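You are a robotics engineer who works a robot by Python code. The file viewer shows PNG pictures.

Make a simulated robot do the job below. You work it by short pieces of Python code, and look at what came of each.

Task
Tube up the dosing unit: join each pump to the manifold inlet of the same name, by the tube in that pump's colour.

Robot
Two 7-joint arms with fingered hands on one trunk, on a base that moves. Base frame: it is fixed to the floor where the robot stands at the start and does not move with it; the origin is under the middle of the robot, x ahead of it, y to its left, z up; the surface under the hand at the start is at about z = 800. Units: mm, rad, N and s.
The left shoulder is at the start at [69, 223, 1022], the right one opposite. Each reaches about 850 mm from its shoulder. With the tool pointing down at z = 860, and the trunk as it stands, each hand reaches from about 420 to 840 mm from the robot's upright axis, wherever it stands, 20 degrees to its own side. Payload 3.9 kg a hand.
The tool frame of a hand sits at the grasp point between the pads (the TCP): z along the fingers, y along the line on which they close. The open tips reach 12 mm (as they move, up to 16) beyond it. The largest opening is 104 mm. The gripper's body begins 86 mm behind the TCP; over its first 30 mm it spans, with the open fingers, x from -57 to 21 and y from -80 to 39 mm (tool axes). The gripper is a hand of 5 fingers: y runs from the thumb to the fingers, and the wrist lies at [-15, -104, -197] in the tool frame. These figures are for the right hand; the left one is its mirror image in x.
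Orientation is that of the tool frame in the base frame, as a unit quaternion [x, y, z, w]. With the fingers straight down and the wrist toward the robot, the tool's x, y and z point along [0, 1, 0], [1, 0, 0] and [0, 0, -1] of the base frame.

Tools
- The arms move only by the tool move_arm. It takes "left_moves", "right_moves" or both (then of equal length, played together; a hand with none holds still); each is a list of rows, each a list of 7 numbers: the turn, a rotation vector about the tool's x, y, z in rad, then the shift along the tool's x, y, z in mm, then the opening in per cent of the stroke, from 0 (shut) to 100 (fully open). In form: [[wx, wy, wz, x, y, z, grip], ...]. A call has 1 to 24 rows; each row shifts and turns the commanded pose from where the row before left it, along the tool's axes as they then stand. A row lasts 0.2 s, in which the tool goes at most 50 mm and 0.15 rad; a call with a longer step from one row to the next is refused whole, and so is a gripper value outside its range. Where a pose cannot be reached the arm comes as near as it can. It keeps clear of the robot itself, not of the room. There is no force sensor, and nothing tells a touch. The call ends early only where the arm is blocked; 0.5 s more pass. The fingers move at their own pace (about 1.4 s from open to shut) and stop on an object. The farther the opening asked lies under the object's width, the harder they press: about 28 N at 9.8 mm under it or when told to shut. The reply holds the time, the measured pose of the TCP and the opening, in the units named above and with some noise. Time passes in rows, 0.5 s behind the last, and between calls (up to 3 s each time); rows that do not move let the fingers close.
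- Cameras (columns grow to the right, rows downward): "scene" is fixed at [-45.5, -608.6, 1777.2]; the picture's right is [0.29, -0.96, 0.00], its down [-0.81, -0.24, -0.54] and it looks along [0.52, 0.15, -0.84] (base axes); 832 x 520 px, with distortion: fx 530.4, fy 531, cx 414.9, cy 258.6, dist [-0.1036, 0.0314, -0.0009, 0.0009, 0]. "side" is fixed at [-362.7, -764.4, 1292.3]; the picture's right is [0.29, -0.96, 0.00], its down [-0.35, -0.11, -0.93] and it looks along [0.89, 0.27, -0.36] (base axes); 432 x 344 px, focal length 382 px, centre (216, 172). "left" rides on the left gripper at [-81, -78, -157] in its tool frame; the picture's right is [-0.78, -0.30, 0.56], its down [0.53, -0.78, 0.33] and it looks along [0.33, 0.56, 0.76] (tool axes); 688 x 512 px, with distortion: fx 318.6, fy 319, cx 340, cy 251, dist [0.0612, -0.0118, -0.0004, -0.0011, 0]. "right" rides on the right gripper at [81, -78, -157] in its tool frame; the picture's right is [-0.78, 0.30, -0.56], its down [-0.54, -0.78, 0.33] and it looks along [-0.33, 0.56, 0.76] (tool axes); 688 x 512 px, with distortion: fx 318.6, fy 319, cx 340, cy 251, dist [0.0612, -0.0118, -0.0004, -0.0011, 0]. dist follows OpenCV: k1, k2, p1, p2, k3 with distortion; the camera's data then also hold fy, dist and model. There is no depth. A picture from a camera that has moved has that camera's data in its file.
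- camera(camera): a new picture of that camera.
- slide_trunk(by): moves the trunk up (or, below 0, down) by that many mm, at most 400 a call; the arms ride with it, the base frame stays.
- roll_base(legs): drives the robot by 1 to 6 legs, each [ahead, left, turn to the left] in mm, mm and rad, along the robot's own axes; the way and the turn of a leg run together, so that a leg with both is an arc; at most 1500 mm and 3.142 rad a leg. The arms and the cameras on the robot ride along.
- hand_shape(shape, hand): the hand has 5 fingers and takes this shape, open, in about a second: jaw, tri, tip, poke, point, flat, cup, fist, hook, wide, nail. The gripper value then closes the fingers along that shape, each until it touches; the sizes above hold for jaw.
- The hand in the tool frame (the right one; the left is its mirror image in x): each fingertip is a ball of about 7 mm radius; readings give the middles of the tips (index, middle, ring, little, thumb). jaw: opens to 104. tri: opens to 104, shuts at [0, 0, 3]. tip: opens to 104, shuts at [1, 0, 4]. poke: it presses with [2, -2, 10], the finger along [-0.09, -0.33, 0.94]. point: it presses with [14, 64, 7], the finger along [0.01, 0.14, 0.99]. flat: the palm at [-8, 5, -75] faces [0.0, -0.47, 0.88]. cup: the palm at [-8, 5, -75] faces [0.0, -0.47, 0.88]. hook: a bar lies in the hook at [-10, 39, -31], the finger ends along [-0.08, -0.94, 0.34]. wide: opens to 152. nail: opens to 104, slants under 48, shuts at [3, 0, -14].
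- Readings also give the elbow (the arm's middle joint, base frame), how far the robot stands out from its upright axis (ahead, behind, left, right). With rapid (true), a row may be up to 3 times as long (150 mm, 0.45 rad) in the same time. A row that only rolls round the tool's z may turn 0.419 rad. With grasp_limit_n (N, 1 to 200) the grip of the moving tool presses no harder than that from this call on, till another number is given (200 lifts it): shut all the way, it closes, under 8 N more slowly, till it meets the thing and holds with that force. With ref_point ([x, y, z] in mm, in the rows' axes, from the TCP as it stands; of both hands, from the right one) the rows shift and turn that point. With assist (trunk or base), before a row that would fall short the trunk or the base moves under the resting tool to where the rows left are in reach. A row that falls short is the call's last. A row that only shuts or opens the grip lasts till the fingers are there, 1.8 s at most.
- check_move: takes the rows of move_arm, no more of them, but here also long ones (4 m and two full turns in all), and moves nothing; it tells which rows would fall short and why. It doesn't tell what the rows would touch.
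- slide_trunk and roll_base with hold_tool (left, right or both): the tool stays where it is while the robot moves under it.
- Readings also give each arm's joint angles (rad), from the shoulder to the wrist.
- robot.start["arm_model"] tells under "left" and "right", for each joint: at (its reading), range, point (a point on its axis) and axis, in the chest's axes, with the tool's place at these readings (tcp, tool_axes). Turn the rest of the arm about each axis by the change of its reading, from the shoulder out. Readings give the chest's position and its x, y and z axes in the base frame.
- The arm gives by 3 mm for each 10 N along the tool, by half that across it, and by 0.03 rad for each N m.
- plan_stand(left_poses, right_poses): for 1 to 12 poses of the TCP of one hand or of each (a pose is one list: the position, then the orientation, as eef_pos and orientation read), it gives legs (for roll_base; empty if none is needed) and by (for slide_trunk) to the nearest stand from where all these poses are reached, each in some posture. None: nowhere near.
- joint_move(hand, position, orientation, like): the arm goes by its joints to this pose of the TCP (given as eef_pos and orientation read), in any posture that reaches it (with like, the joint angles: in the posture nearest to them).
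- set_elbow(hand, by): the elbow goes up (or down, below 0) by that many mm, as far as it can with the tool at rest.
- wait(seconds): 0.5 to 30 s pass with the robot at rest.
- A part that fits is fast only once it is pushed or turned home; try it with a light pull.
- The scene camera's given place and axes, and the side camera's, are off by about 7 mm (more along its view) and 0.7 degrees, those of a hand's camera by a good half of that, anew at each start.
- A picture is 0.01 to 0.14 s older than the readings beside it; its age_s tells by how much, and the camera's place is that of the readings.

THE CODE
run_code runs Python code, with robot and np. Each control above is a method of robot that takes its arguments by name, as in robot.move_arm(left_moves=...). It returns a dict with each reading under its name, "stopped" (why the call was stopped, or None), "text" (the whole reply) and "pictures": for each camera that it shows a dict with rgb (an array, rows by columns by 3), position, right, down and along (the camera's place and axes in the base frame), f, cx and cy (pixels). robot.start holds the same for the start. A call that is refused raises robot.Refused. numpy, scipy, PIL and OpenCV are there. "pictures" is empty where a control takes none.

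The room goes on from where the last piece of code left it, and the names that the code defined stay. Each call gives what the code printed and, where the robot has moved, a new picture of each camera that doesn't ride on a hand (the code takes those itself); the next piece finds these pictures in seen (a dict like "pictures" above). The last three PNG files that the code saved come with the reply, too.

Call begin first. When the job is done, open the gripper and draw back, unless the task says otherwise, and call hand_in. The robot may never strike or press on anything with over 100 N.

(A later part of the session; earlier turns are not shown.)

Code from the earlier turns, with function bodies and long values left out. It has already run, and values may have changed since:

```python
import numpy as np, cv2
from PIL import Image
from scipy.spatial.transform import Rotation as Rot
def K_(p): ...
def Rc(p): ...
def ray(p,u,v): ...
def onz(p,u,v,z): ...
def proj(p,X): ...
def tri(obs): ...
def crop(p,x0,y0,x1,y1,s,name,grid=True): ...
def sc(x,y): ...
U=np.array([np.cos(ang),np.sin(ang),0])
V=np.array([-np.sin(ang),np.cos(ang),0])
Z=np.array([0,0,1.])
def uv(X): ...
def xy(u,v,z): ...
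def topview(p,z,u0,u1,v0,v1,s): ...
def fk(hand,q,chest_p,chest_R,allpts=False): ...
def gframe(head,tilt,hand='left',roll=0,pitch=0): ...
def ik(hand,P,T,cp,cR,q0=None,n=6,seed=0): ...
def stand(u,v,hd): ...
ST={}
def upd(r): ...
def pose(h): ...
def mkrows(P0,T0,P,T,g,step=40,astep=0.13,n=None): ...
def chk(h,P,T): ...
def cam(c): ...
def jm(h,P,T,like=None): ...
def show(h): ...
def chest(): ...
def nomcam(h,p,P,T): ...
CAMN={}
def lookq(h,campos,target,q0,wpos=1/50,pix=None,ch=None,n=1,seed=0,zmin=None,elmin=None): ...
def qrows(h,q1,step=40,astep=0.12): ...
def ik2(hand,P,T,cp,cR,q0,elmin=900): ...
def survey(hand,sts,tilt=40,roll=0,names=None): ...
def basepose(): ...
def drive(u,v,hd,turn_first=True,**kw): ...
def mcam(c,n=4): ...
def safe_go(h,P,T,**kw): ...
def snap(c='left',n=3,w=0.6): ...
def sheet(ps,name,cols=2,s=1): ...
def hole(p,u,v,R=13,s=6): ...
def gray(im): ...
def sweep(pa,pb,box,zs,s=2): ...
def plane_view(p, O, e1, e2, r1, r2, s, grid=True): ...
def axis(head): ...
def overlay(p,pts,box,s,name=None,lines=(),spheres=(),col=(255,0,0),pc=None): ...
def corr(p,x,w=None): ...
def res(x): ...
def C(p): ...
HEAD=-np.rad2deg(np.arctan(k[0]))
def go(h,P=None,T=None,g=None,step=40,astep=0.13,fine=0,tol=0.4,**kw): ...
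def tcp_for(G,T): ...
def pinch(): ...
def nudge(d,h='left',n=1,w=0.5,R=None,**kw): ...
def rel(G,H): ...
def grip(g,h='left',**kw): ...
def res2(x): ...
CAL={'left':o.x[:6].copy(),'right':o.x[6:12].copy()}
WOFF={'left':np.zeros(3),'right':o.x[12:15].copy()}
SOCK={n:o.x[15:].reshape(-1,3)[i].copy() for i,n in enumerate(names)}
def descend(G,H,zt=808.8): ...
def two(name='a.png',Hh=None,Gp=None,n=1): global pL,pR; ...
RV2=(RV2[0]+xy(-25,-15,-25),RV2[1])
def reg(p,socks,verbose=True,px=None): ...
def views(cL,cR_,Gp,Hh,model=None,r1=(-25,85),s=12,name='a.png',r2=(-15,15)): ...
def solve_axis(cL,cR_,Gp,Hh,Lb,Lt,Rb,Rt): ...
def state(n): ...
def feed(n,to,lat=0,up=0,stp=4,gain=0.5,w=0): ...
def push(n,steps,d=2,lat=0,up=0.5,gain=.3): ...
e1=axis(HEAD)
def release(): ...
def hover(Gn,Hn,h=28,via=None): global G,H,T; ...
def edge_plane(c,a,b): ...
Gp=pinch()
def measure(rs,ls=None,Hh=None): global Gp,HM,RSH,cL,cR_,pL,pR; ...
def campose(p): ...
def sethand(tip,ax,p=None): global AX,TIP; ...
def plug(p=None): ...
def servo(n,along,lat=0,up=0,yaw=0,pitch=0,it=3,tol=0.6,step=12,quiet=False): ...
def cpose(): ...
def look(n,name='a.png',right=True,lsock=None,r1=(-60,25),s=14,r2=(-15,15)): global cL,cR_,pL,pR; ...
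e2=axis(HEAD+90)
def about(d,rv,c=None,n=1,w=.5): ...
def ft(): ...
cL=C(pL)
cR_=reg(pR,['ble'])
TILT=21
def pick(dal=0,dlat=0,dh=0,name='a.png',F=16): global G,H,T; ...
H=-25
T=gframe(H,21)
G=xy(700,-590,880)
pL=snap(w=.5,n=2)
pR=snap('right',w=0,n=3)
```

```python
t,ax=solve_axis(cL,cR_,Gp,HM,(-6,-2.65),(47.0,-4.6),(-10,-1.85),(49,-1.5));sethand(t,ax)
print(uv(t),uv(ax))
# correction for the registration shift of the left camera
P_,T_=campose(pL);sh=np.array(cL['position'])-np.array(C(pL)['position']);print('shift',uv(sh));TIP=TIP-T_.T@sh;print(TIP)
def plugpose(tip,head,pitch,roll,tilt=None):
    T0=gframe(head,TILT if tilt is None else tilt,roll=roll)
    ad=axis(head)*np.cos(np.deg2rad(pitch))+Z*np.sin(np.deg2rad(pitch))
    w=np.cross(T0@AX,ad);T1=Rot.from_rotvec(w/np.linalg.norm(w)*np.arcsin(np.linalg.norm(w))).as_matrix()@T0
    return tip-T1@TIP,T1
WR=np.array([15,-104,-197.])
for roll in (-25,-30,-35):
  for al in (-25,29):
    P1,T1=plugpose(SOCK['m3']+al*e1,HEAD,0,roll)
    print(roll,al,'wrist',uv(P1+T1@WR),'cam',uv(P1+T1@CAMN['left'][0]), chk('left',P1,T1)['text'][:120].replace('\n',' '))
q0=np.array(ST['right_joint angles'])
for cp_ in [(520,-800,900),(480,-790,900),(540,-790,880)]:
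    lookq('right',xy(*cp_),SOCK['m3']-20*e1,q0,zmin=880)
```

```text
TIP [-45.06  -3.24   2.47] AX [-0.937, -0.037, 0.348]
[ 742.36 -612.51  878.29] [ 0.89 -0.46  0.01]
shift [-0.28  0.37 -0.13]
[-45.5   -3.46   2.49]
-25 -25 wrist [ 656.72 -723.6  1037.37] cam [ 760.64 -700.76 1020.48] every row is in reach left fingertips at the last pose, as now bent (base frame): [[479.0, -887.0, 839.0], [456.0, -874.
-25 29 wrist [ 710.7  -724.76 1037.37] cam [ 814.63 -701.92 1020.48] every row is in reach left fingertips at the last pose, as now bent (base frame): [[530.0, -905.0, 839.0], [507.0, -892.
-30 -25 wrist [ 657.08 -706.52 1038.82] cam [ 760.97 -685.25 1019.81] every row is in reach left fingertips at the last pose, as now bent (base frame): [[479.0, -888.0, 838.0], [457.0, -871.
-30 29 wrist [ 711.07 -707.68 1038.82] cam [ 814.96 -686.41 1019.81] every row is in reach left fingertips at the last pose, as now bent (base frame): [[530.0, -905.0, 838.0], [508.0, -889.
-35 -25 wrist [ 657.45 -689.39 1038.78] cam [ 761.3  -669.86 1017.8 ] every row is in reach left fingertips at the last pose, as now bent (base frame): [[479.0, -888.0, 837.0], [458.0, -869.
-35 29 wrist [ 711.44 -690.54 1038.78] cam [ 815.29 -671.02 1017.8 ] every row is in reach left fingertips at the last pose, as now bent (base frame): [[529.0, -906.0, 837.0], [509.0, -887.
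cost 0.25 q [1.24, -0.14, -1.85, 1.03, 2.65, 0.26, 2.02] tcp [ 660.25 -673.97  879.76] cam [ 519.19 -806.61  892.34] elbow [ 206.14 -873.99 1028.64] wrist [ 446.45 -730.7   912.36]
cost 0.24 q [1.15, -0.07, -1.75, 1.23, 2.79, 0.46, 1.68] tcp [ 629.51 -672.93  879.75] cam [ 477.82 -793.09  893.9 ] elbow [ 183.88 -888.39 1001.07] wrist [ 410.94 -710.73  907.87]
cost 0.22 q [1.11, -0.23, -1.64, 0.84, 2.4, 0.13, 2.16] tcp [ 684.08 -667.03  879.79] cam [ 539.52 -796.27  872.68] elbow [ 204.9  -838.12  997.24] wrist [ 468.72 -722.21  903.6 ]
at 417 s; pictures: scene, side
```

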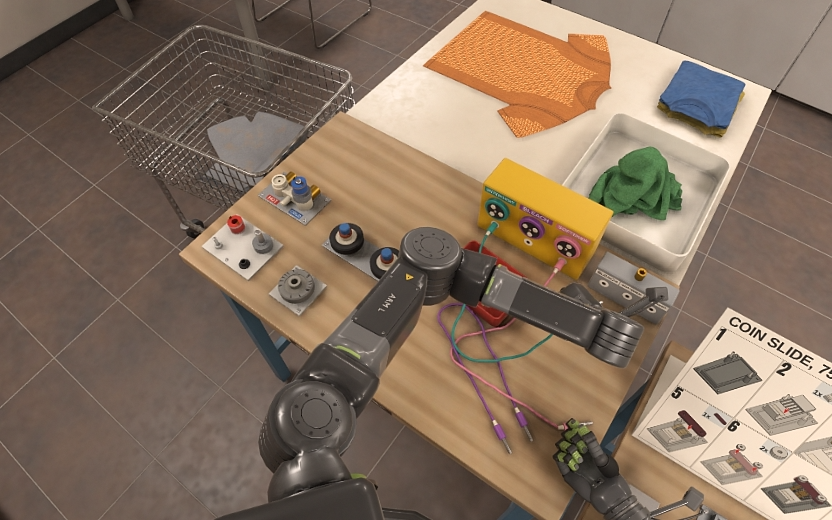

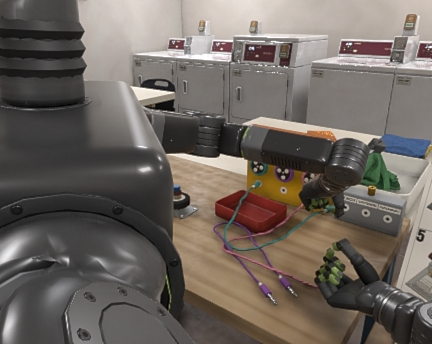

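```python
P1,T1=plugpose(SOCK['m3']-45*e1+25*e2+15*Z,HEAD,0,-35)
safe_go('left',P1,T1,step=14,astep=.07)
P1,T1=plugpose(SOCK['m3']-22*e1,HEAD,0,-35)
safe_go('left',P1,T1,step=10,astep=.07)
upd(robot.wait(seconds=.5));show('left');print(ft(),state('m3'))
o=look('m3',right=False,lsock=['m3'],r1=(-85,15),s=13)
Image.fromarray(pL['rgb']).save('b.png')
```

```text
left uvz [ 739.98 -706.65  832.4 ] q [1.166, 0.581, -1.068, 1.145, 0.864, -1.562, 2.908] elbow [ 511.59 -426.52 1038.4 ] w 7.8
(7.8, [-3.2, 9.9, -14.5], [-2.6, -13.2, -15.5]) [-20.68  -0.81   1.39  -0.03   0.08]
left m3 px err [0.93 1.48] shift [-0.11  0.89 -0.19] area 43.1
at 421 s; pictures: scene, side, a.png, b.png
```

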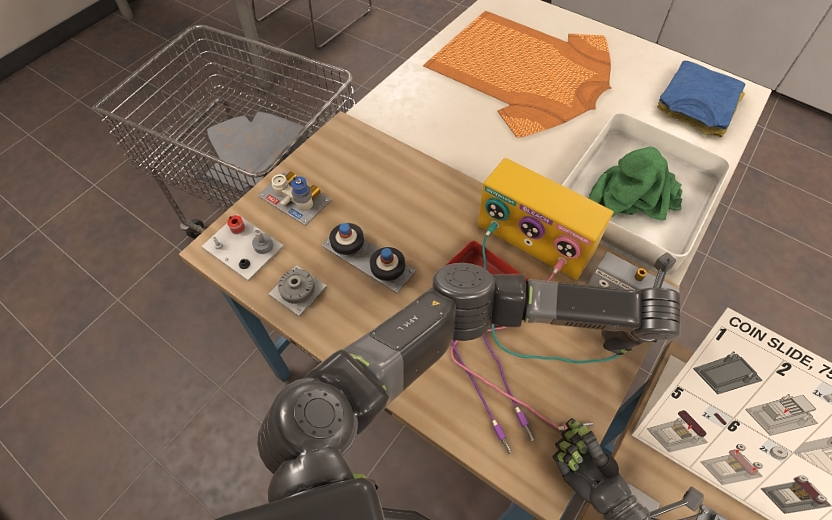

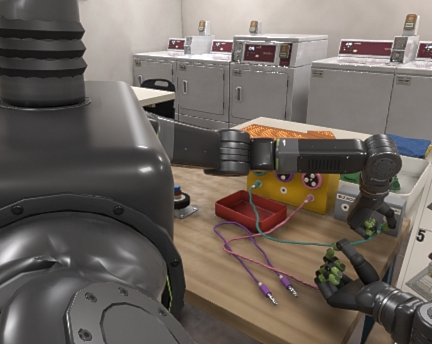

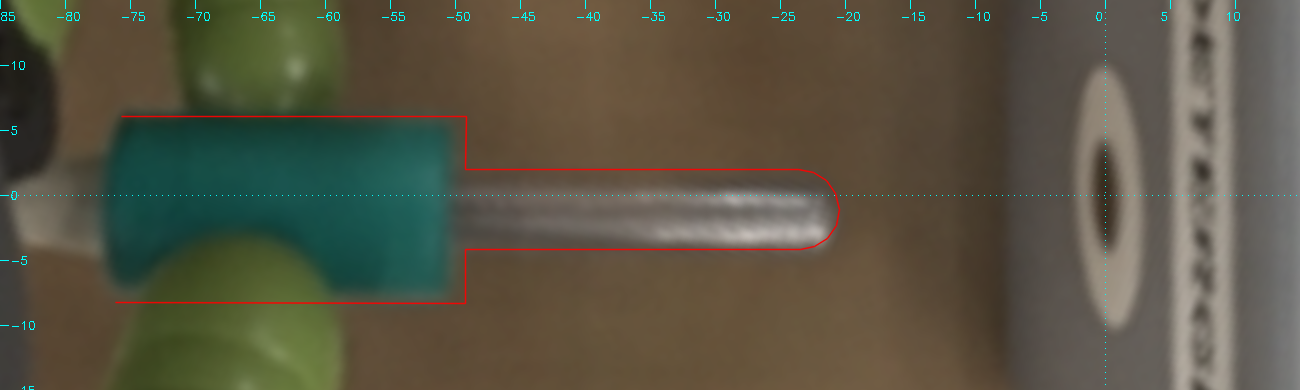

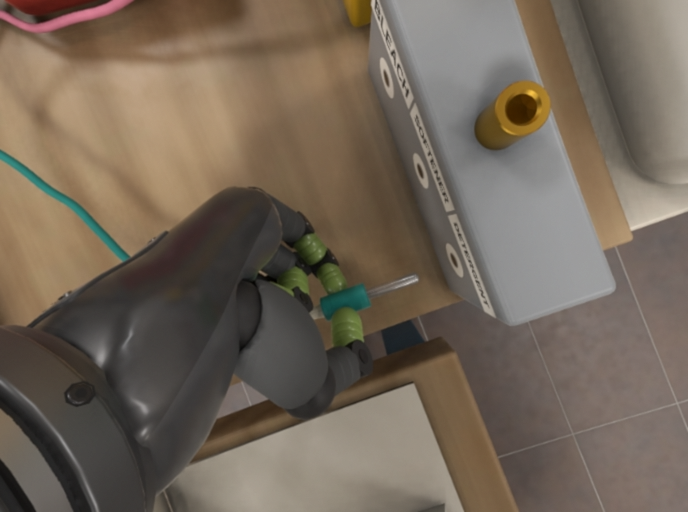

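```python
q0=np.array(ST['right_joint angles'])
opts=[]
for cp_,pix in [((490,-805,905),(150,70)),((500,-800,900),(170,100)),((470,-810,910),(150,70)),((520,-795,895),(130,60))]:
    q,P,T_=lookq('right',xy(*cp_),SOCK['m3']-15*e1,q0,zmin=900,pix=pix,wpos=1/15)
    hb=np.array([[x,y,z] for x in(-58,24) for y in(-68,65) for z in(-129,10)]);w=np.array([uv(P+T_@b) for b in hb]);print(' box',w.min(0),w.max(0))
    opts.append((P,T_));print(chk('right',P,T_)['text'][:60])
```

```text
cost 0.05 q [0.81, 0.04, -1.25, 1.29, 1.77, -0.28, 1.95] tcp [ 570.79 -628.79  899.97] cam [ 489.96 -805.12  904.96] elbow [ 114.08 -881.89  920.69] wrist [ 391.84 -762.84  898.67]
 box [ 422.68 -741.92  776.21] [ 620.15 -564.43  967.2 ]
every row is in reach
right fingertips at the last pose, as 
cost 0.07 q [0.88, -0.0, -1.34, 1.22, 1.83, -0.14, 2.03] tcp [ 595.22 -631.15  899.95] cam [ 499.98 -800.21  899.85] elbow [ 134.4  -879.13  936.22] wrist [ 405.65 -749.69  897.79]
 box [ 443.19 -736.01  777.81] [ 643.52 -564.23  966.19]
every row is in reach
right fingertips at the last pose, as 
cost 0.05 q [0.8, 0.11, -1.27, 1.39, 1.62, -0.26, 2.09] tcp [ 550.49 -633.93  899.96] cam [ 470.04 -810.22  909.83] elbow [  98.44 -897.72  918.96] wrist [ 371.88 -768.42  901.2 ]
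 box [ 402.58 -747.16  776.06] [ 600.34 -571.53  967.96]
every row is in reach
right fingertips at the last pose, as 
cost 0.07 q [0.78, -0.08, -1.14, 1.13, 1.9, -0.39, 1.79] tcp [ 596.06 -616.72  899.97] cam [ 519.86 -795.1   895.11] elbow [ 133.22 -848.12  918.81] wrist [ 420.57 -755.16  894.47]
 box [ 449.15 -732.31  777.63] [ 643.85 -548.6   965.36]
every row is in reach
right fingertips at the last pose, as
at 421 s; pictures: scene, side
```

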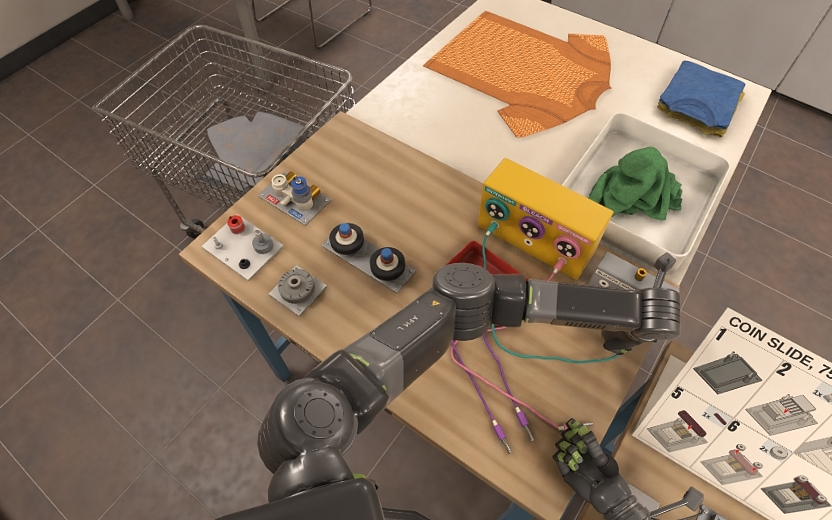

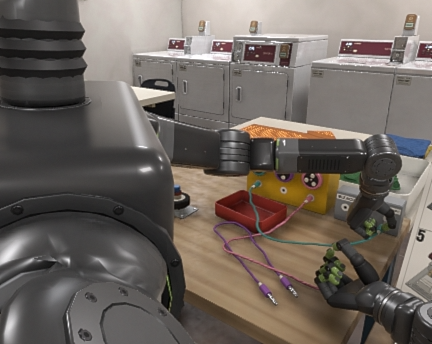

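```python
HB=np.array([[x,y,z] for x in(-58,24) for y,z in((65,-55),(39,-115),(-68,-60),(-80,-115),(10,10),(-15,10),(50,-15))],float)
def env(P,T_,h='right'):
    w=np.array([uv(P+T_@(b*([1,1,1] if h=='right' else [-1,1,1]))) for b in HB]);return w.min(0),w.max(0)
print('now',env(*pose('right')),'left',env(*pose('left'),'left'))
q,P,T_=lookq('right',xy(478,-808,925),SOCK['m3']-15*e1,q0,zmin=925,pix=(150,70),wpos=1/15)
print(env(P,T_));RV4=(P,T_)
if env(P,T_)[0][2]>835:
    safe_go('right',P,T_,step=20,astep=.1);show('right');upd(robot.wait(seconds=.6))
    pR=snap('right',w=0,n=3);Image.fromarray(pR['rgb']).save('b.png');x,y=proj(C(pR),SOCK['m3']);print(x,y)
    crop(pR,x-60,y-50,x+100,y+70,7,'a.png')
```

```text
now (array([ 369.47, -798.21,  820.64]), array([ 517.46, -625.2 ,  951.19])) left (array([ 645.8 , -742.26,  799.77]), array([ 766.21, -608.17,  973.74]))
cost 0.08 q [1.09, 0.13, -1.6, 1.42, 2.05, -0.01, 2.12] tcp [ 562.19 -633.45  924.96] cam [ 478.06 -808.3   924.72] elbow [ 138.39 -935.68  988.48] wrist [ 380.7  -763.99  928.34]
(array([ 418.02, -740.04,  836.68]), array([ 587.92, -580.29,  958.96]))
right uvz [ 564.4  -635.33  927.5 ] q [1.122, 0.129, -1.628, 1.429, 2.372, 0.009, 1.831] elbow [ 142.68 -941.81  994.6 ] w 12.5
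148.53857213364952 65.86601351204823
at 423 s; pictures: scene, side, b.png, a.png
```

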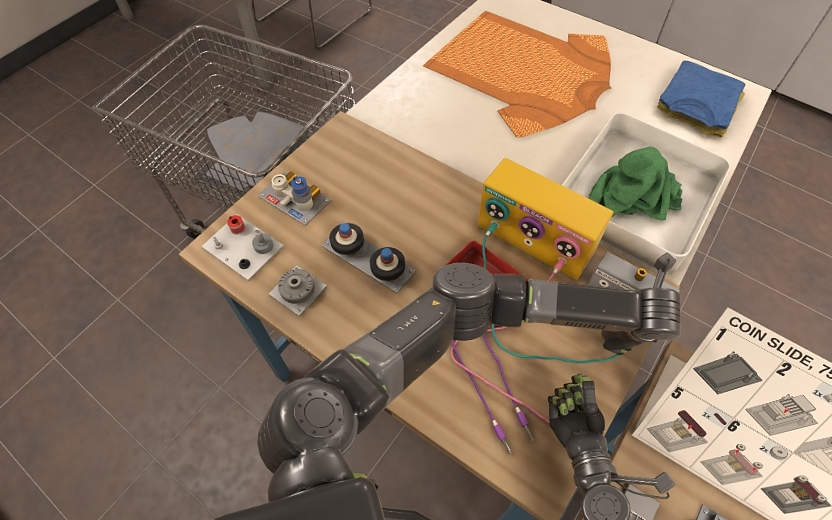

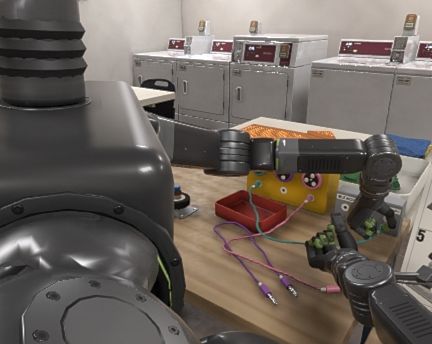

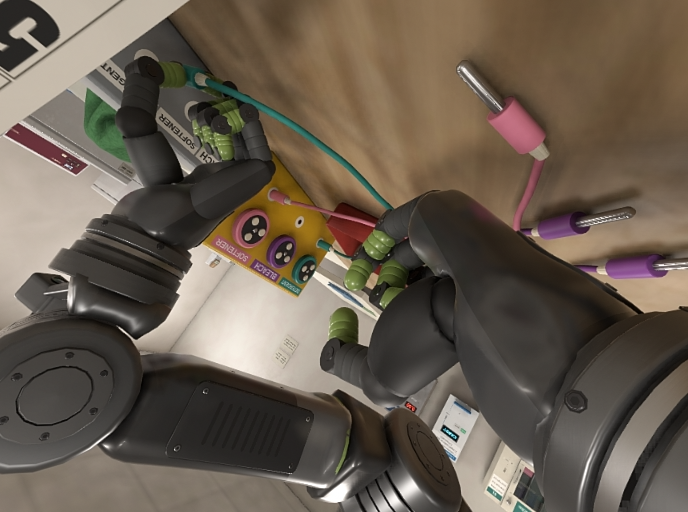

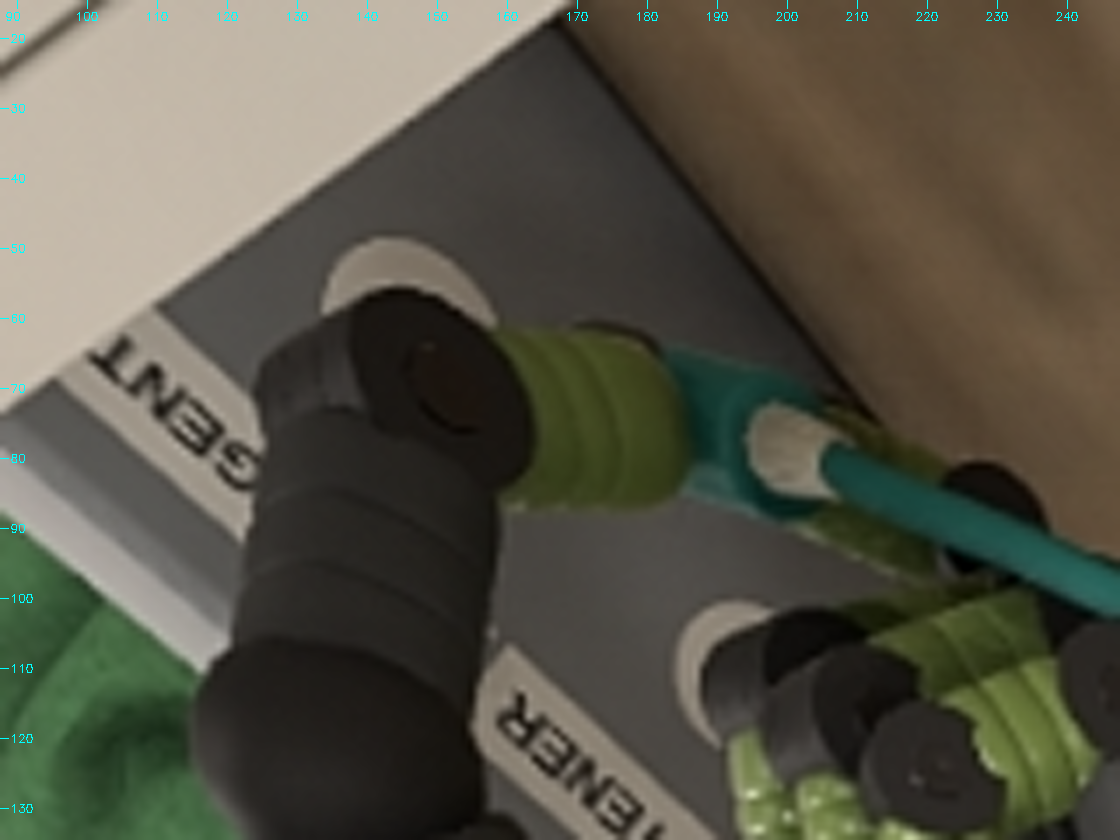

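```python
print(WOFF,CAL['left'])
Tm=gframe(-25,21)
def tocam(p,TIP_,AX_,Tm):
    P,T_=campose(p);c=C(p);R=Rc(c)
    tip=P+T_@(TIP_-Tm.T@WOFF['left'])+WOFF['left']
    return R.T@(tip-np.array(c['position'])),R.T@(T_@AX_)
pL=snap(w=0,n=3)
TC,AC=tocam(pL,TIP,AX,Tm);print(TC,AC)
cL=reg(pL,['m1','m2','m3'])
def wplug(c): 
    R=Rc(c);return np.array(c['position'])+R@TC,R@AC
def st2(n,t,a):
    d=t-SOCK[n];return np.array([d@e1,d@e2,d[2],np.rad2deg(np.arctan2(a@e2,a@e1)),np.rad2deg(np.arcsin(a[2]))])
print(st2('m3',*wplug(cL)),state('m3'))
o=views(cL,None,SOCK['m3'],HEAD,wplug(cL),r1=(-85,15),s=13,name='a.png')
```

```text
{'left': array([0., 0., 0.]), 'right': array([ 0.49,  2.1 , -2.15])} [-4.75 -0.15  0.48 -0.01  0.01  0.  ]
[ 42.2   12.65 174.13] [ 0.93 -0.36 -0.07]
left m1 px err [0.91 3.13] shift [0.01 1.41 0.56] area 46.4
left m2 px err [0.68 1.86] shift [0.01 1.04 0.11] area 42.4
left m3 px err [0.8  1.49] shift [-0.04  0.87 -0.17] area 43.4
[-20.73  -0.28   0.77  -0.03   0.08] [-20.79  -0.85   1.34  -0.03   0.07]
at 423 s; pictures: a.png
```

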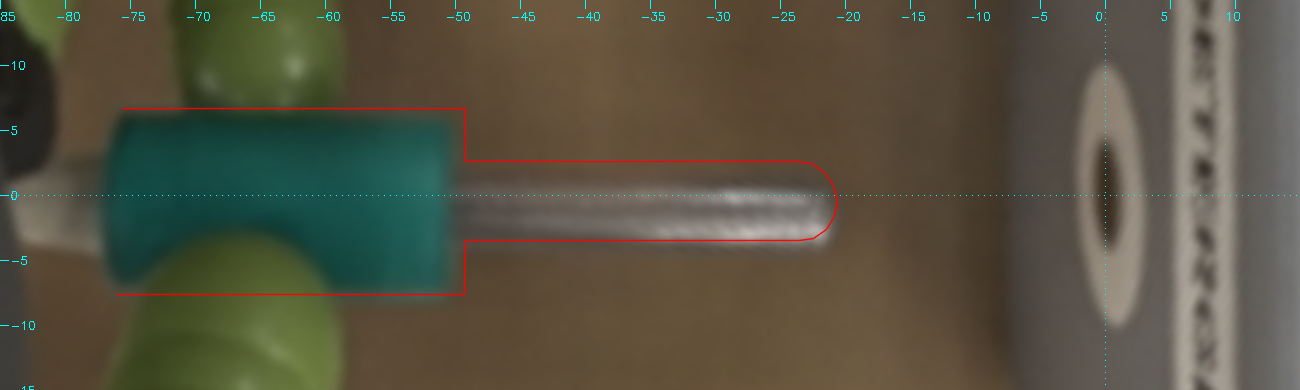

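```python
def reg3(p,socks,prior=1.0,sig=.2,verbose=True):
    c=C(p);A=[];b=[]
    for n in socks:
        pr_=proj(c,SOCK[n]);h,ar,im=hole(p,*pr_);o_,d_=ray(c,*h);M=np.eye(3)-np.outer(d_,d_)
        A.append(M/sig);b.append(M@(SOCK[n]-o_)/sig)
    s0=(pose(p['c'])[0]-campose(p)[0])/2
    A.append(np.eye(3)/(.55*prior));b.append(s0/(.55*prior))
    s=np.linalg.lstsq(np.vstack(A),np.concatenate(b),rcond=None)[0]
    if verbose: print('reg3 shift',uv(s),'prior',uv(s0))
    c=dict(c);c['position']=c['position']+s;return c
def inpitch(deg,piv=np.array([-3,-1.6,-14.])):
    # nose up >0, about the tool's y through the pinch
    global TIP,AX
    R=Rot.from_rotvec([0,-np.deg2rad(deg),0]).as_matrix()
    TIP=piv+R@(TIP-piv);AX=R@AX
def rplug(p,c):
    P,T_=campose(p);P=P+np.array(c['position'])-np.array(C(p)['position']);return P+T_@TIP,T_@AX
def llook(n,socks,name='a.png',r1=(-70,15),s=15):
    global pL,cL
    pL=snap(w=0,n=3);cL=reg3(pL,socks);m=rplug(pL,cL);S=st2(n,*m);print('rstate',S,'state',state(n),ft())
    return S,views(cL,None,SOCK[n],HEAD,m,r1=r1,s=s,name=name)[0]
TIP0,AX0=TIP.copy(),AX.copy()
inpitch(-2.7);print(TIP,AX)
S,im0=llook('m3',['m1','m2','m3'],name=None,r1=(-80,10),s=14)
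def lineup(n,S,along,lat=0,up=0,yaw=0,pitch=0,nrows=3):
    P0,T0=pose('left');a=T0@AX
    ad=axis(HEAD+yaw)*np.cos(np.deg2rad(pitch))+Z*np.sin(np.deg2rad(pitch))
    w=np.cross(a,ad)
    if np.linalg.norm(w)<0.01: w=w*0
    about((along-S[0])*e1+(lat-S[1])*e2+(up-S[2])*Z,w,c=TIP,n=nrows)
lineup('m3',S,-8)
S,im1=llook('m3',['m1','m2','m3'],name=None,r1=(-80,10),s=14)
sheet([im0,im1],'a.png',cols=1)
```

```text
[-44.67  -3.46   4.48] [-0.92 -0.04  0.39]
reg3 shift [-0.22  1.05  1.02] prior [-0.09  0.54  0.73]
rstate [-21.02  -1.58  -0.13  -1.58  -2.14] state [-20.87  -2.08  -0.42  -1.58  -2.14] (7.8, [-3.2, 9.9, -14.5], [-2.6, -13.2, -15.5])
reg3 shift [ 1.05 -0.04  0.04] prior [ 0.33 -0.23 -0.2 ]
rstate [-7.49  0.08 -1.4   0.03 -0.34] state [-8.21 -0.13 -1.64  0.03 -0.34] (7.8, [-3.2, 9.9, -14.5], [-2.6, -13.2, -15.5])
at 425 s; pictures: scene, side, a.png
```

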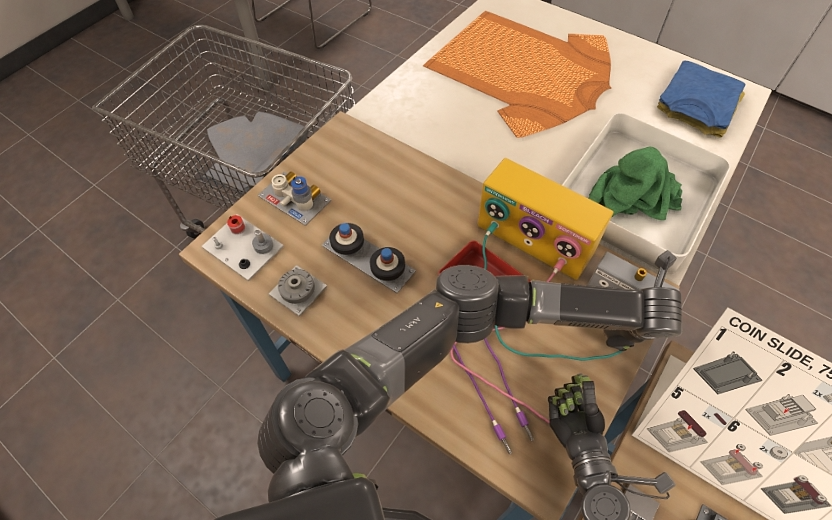

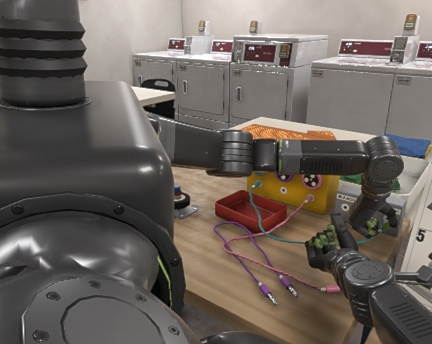

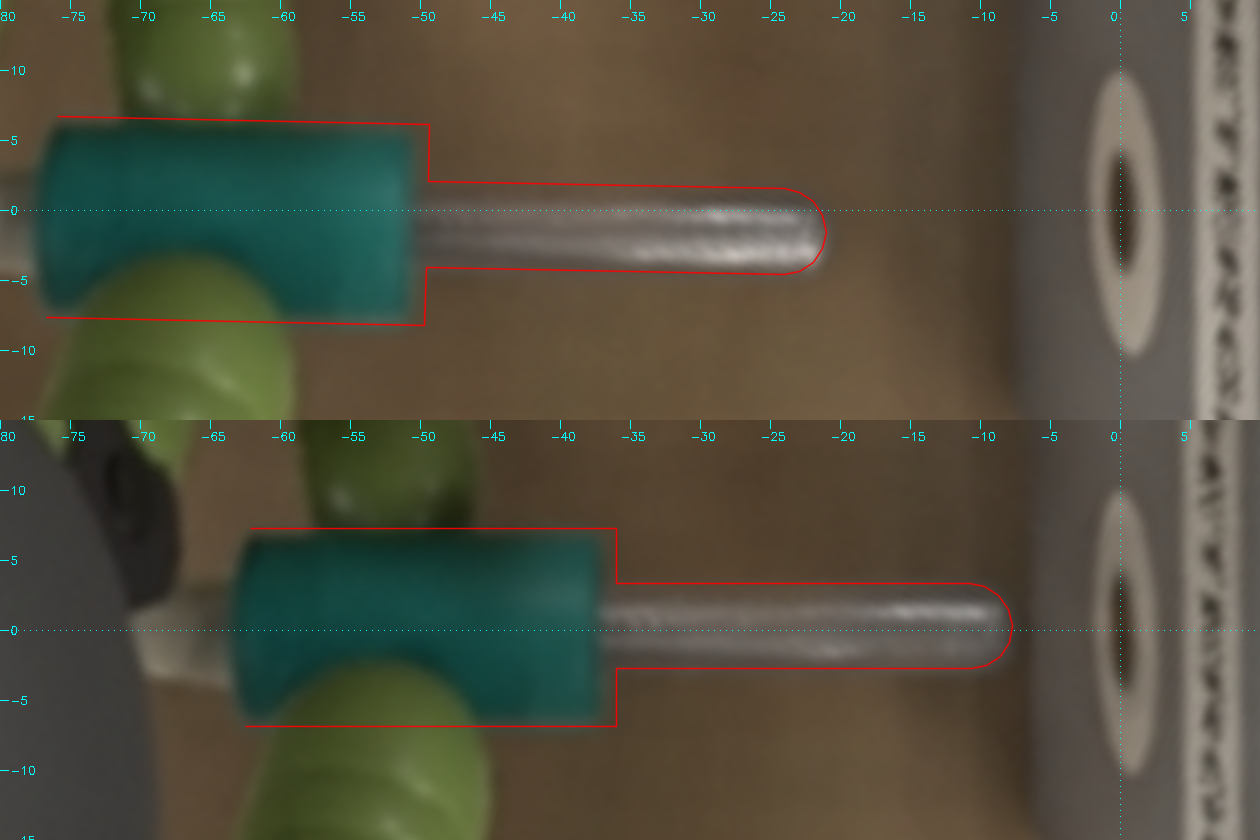

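```python
def feedlook(n,steps,socks,first=None,r1=(-70,12),s=8):
    ims=[]
    for i,d in enumerate(steps):
        r=nudge(d*e1+(first if (i==0 and first is not None) else 0),w=.4)
        p=snap(w=0,n=1);c=reg3(p,socks,verbose=False) if socks else C(p);m=rplug(p,c);print(st2(n,*m),state(n)[:3],ft())
        ims.append(views(c,None,SOCK[n],HEAD,m,r1=r1,s=s,name=None)[0])
        if r.get('stopped'): print(r['stopped']);break
    sheet(ims,'a.png',cols=2)
feedlook('m3',[4,3,2,2],['m1','m2'],first=.7*Z)
```

```text
Traceback (most recent call last):
  File "code113", line 9, in <module>
    feedlook('m3',[4,3,2,2],['m1','m2'],first=.7*Z)
    ~~~~~~~~^^^^^^^^^^^^^^^^^^^^^^^^^^^^^^^^^^^^^^^
  File "code113", line 4, in feedlook
    r=nudge(d*e1+(first if (i==0 and first is not None) else 0),w=.4)
  File "code42", line 5, in nudge
    if w: upd(robot.wait(seconds=w))
              ~~~~~~~~~~^^^^^^^^^^^
Refused: 0.4 is not a number from 0.5 to 30
at 426 s; pictures: scene, side
```

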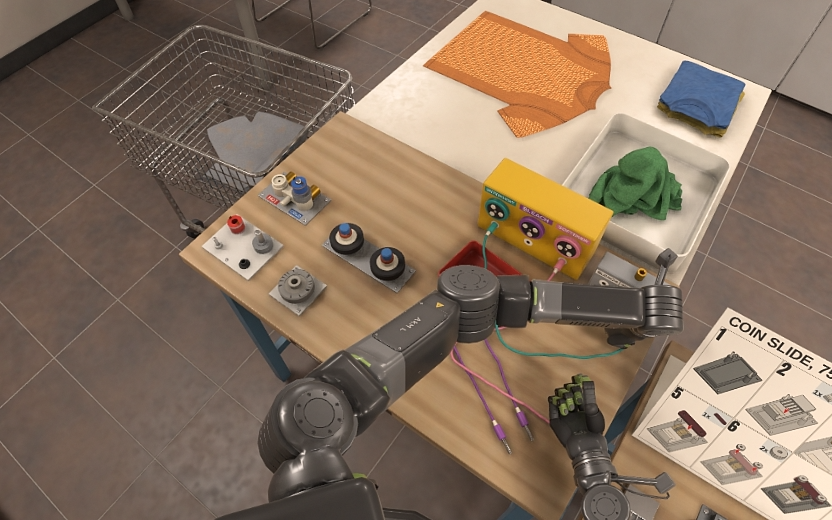

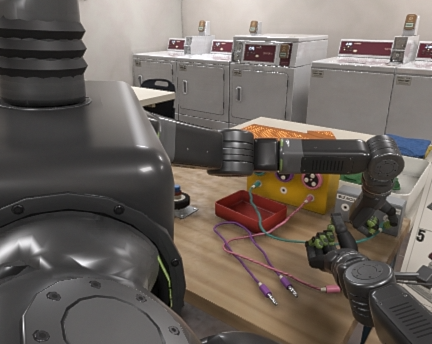

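```python
def feedlook(n,steps,socks,first=None,r1=(-70,12),s=8):
    ims=[]
    for i,d in enumerate(steps):
        r={}
        if d or (i==0 and first is not None): r=nudge(d*e1+(first if (i==0 and first is not None) else 0),w=.5)
        p=snap(w=0,n=1);c=reg3(p,socks,verbose=False) if socks else C(p);m=rplug(p,c);print(st2(n,*m),state(n)[:3],ft())
        ims.append(views(c,None,SOCK[n],HEAD,m,r1=r1,s=s,name=None)[0])
        if r.get('stopped'): print(r['stopped']);break
    sheet(ims,'a.png',cols=2)
feedlook('m3',[0,3,2,2],['m1','m2'])
```

```text
[-3.74  0.33 -0.24 -0.02 -0.34] [-3.39  0.15 -0.4 ] (7.8, [-3.2, 9.9, -14.5], [-2.6, -13.2, -15.5])
[-0.3   0.56 -0.56  0.08 -0.38] [-1.02 -0.2  -1.16] (7.8, [-3.2, 9.9, -14.5], [-2.6, -13.2, -15.5])
[ 0.73  0.86 -0.05  0.02 -0.43] [ 0.58  0.79 -0.27] (7.8, [-3.2, 9.9, -14.5], [-2.6, -13.2, -15.5])
[ 2.38  0.44  1.1  -0.01 -0.45] [1.7  0.32 0.8 ] (7.8, [-3.2, 9.9, -14.5], [-2.6, -13.2, -15.5])
at 430 s; pictures: scene, side, a.png
```

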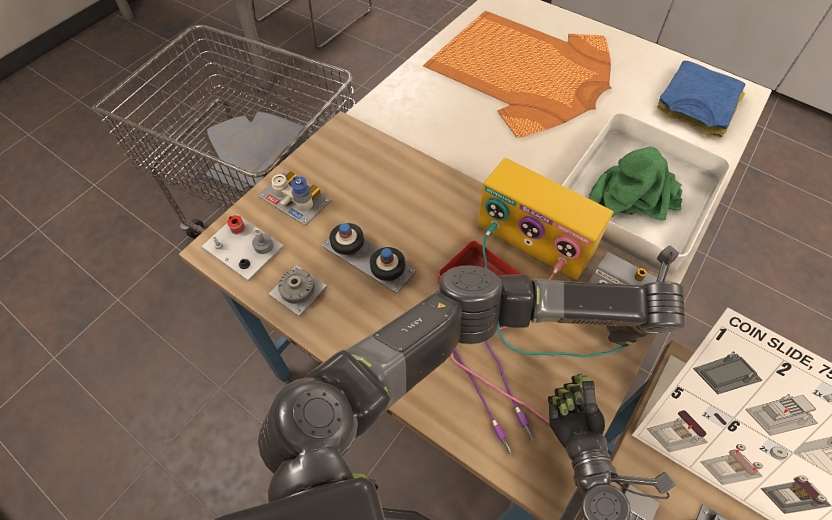

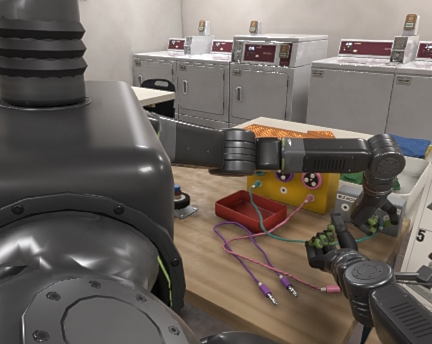

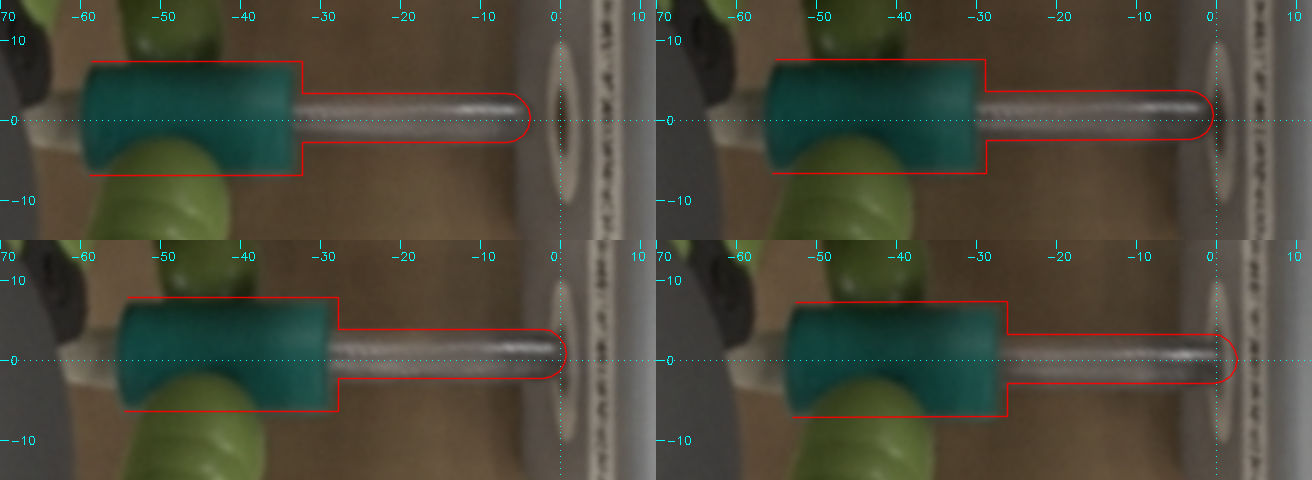

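```python
feedlook('m3',[2,2,3,3],None)
```

```text
[ 5.88  0.13  0.65 -0.08 -0.35] [4.59 0.25 0.6 ] (7.8, [-3.2, 9.9, -14.5], [-2.6, -13.2, -15.5])
[ 8.79  0.2   0.58 -0.01 -0.28] [7.38 0.41 0.09] (7.8, [-3.2, 9.9, -14.5], [-2.6, -13.2, -15.5])
[10.11  1.13 -1.11 -0.02 -0.29] [ 9.16  0.43 -0.9 ] (7.7, [-3.2, 9.9, -14.5], [-2.6, -13.2, -15.5])
[11.16  1.43 -0.07  0.05 -0.54] [10.62  1.02 -0.87] (6.2, [-6.0, 9.9, -13.0], [-3.1, -12.7, -15.2])
at 436 s; pictures: scene, side, a.png
```

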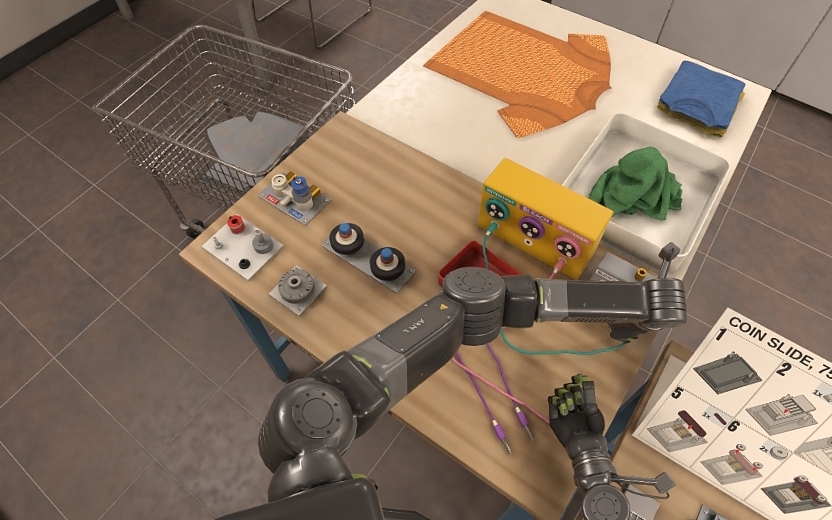

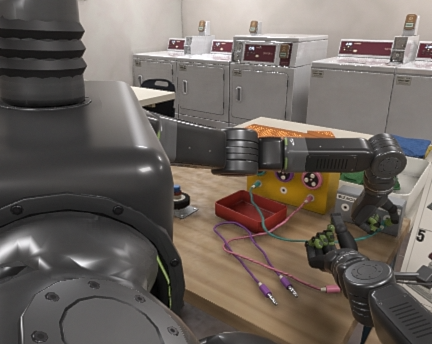

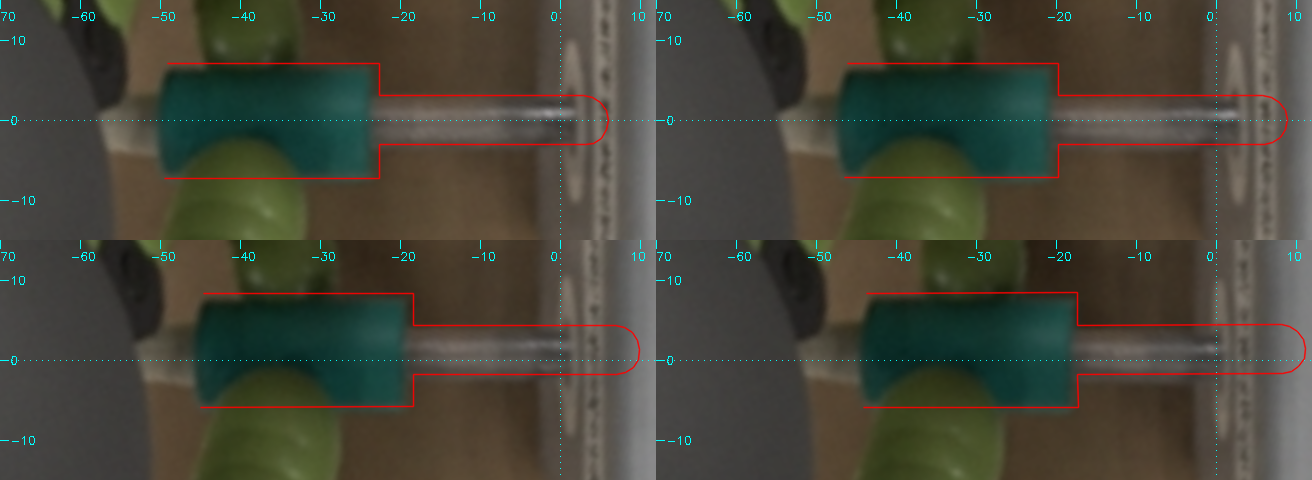

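```python
pL=snap(w=.5,n=3);pR=snap('right',w=0,n=3);print(state('m3'),ft(),ST['left_fingertips'])
Image.fromarray(np.hstack([pL['rgb'],pR['rgb']])).save('b.png')
x,y=proj(C(pR),SOCK['m3']);a=crop(pR,x-30,y-35,x+80,y+45,6,None)
b=crop(pL,300,250,410,330,6,None)
sheet([a,b],'a.png')
c=C(pR)
for al in (-16,-43,-53): print(al,proj(c,SOCK['m3']+al*e1))
print([ (n,proj(c,SOCK[n])) for n in ('ble','m1','m2')])
```

```text
[11.93  0.52  0.68  0.09 -0.24] (5.5, [-3.2, 8.7, -13.0], [-1.8, -12.4, -14.7]) [[-3.2, 8.7, -13.0], [9.0, -2.0, -60.1], [24.9, -5.0, -65.9], [37.0, -6.5, -70.7], [-1.8, -12.4, -14.7]]
-16 [158.39  68.77]
-43 [176.53  73.86]
-53 [183.69  75.86]
[('ble', array([299.51, 222.15])), ('m1', array([229.11, 148.88])), ('m2', array([194.79, 113.23]))]
at 437 s; pictures: scene, side, b.png, a.png
```

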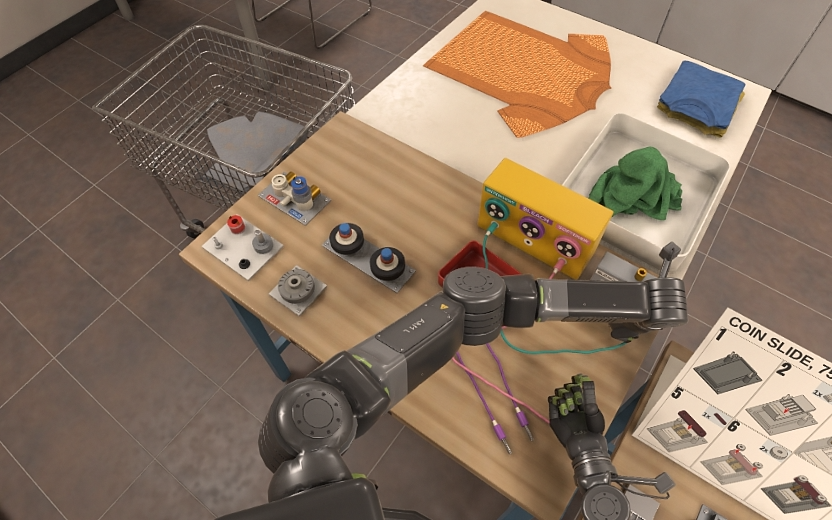

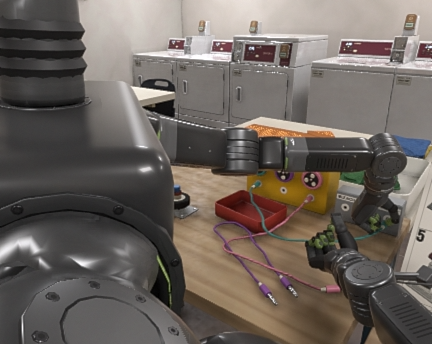

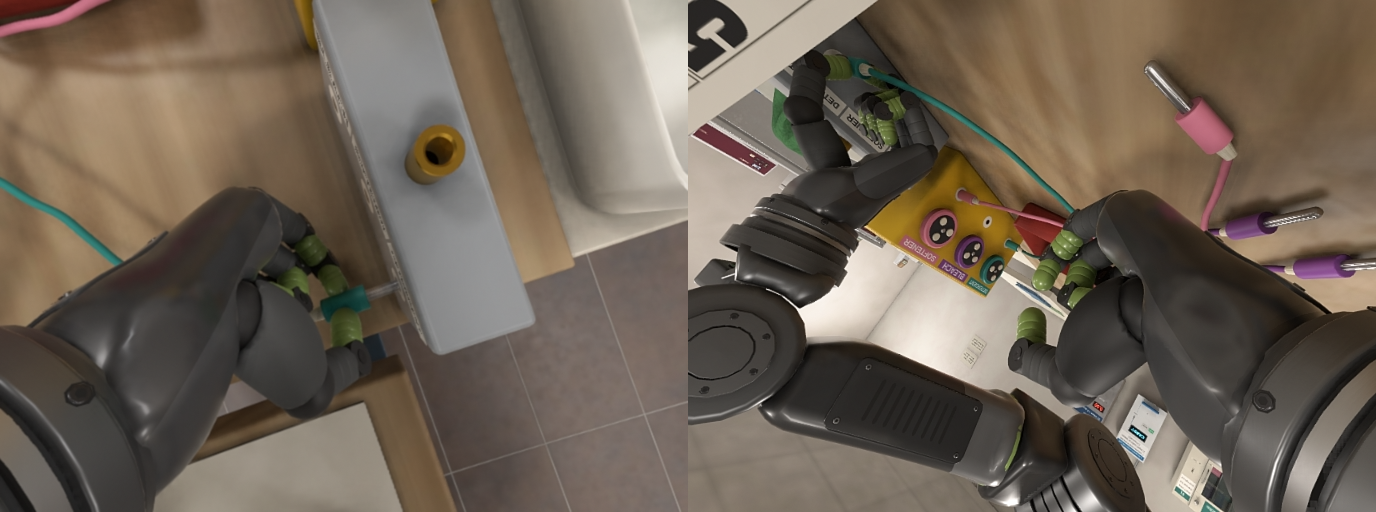

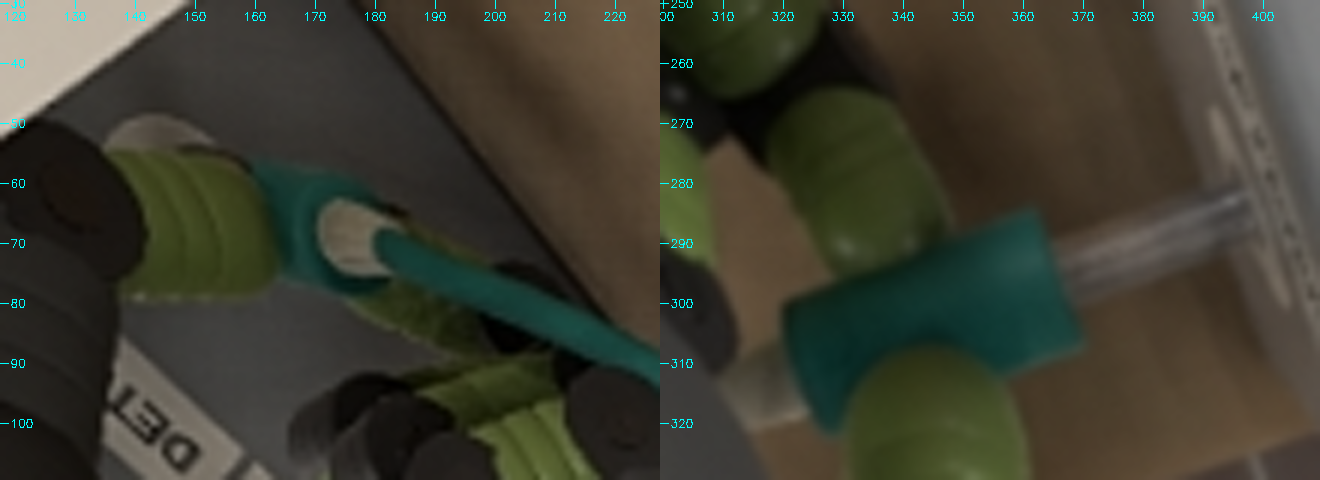

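```python
feedlook('m3',[2,3,3,3],None,first=-.4*e2)
```

```text
[13.59 -0.17 -0.65  0.09 -0.21] [12.59 -0.32 -0.4 ] (5.8, [-3.2, 8.7, -13.0], [-1.8, -12.4, -14.7])
[14.94  0.22  0.13  0.15 -0.39] [15.14 -0.56  0.53] (6.2, [-3.2, 8.7, -13.0], [-1.8, -12.4, -14.7])
[19.27  0.89 -0.56  0.07 -0.29] [18.42  0.15 -0.22] (6.2, [-3.2, 8.7, -13.0], [-1.8, -12.4, -14.7])
[19.76  0.14  0.11  0.04 -0.35] [19.06  0.48  0.09] (6.2, [-3.2, 8.7, -13.0], [-1.4, -13.2, -14.6])
at 441 s; pictures: scene, side, a.png
```

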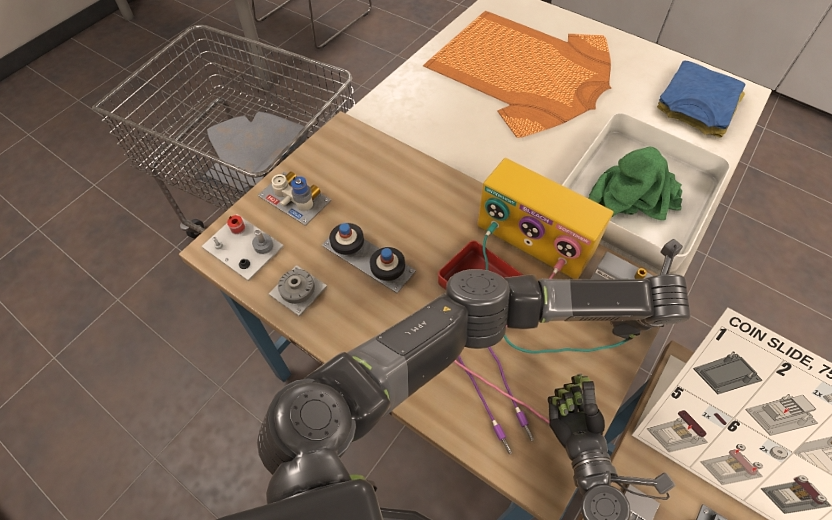

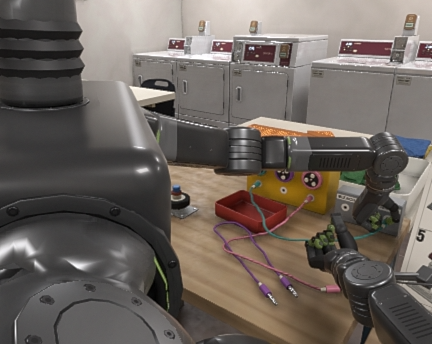

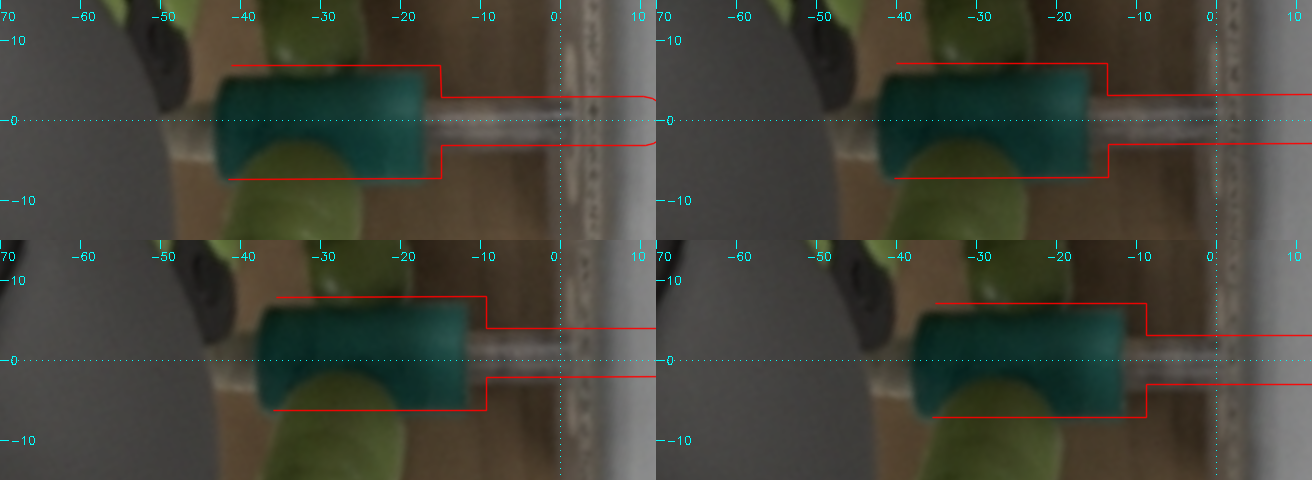

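```python
feedlook('m3',[3,3,3,3],None)
```

```text
[22.24  1.77 -0.64  0.07 -0.3 ] [21.93  1.04 -0.77] (6.3, [-3.2, 8.7, -13.0], [-0.3, -12.4, -16.4])
[23.32  0.36  0.59  0.03 -0.46] [23.38 -0.26  0.43] (6.6, [-2.7, 10.3, -12.7], [-0.3, -12.4, -16.4])
[28.95  1.09  0.43  0.09 -0.35] [29.09  0.74  0.35] (6.6, [-2.7, 10.3, -12.7], [-0.3, -12.4, -16.4])
[33.    1.18  0.93  0.03 -0.28] [31.88  0.39  0.83] (6.6, [-2.7, 10.3, -12.7], [-0.3, -12.4, -16.4])
at 445 s; pictures: scene, side, a.png
```

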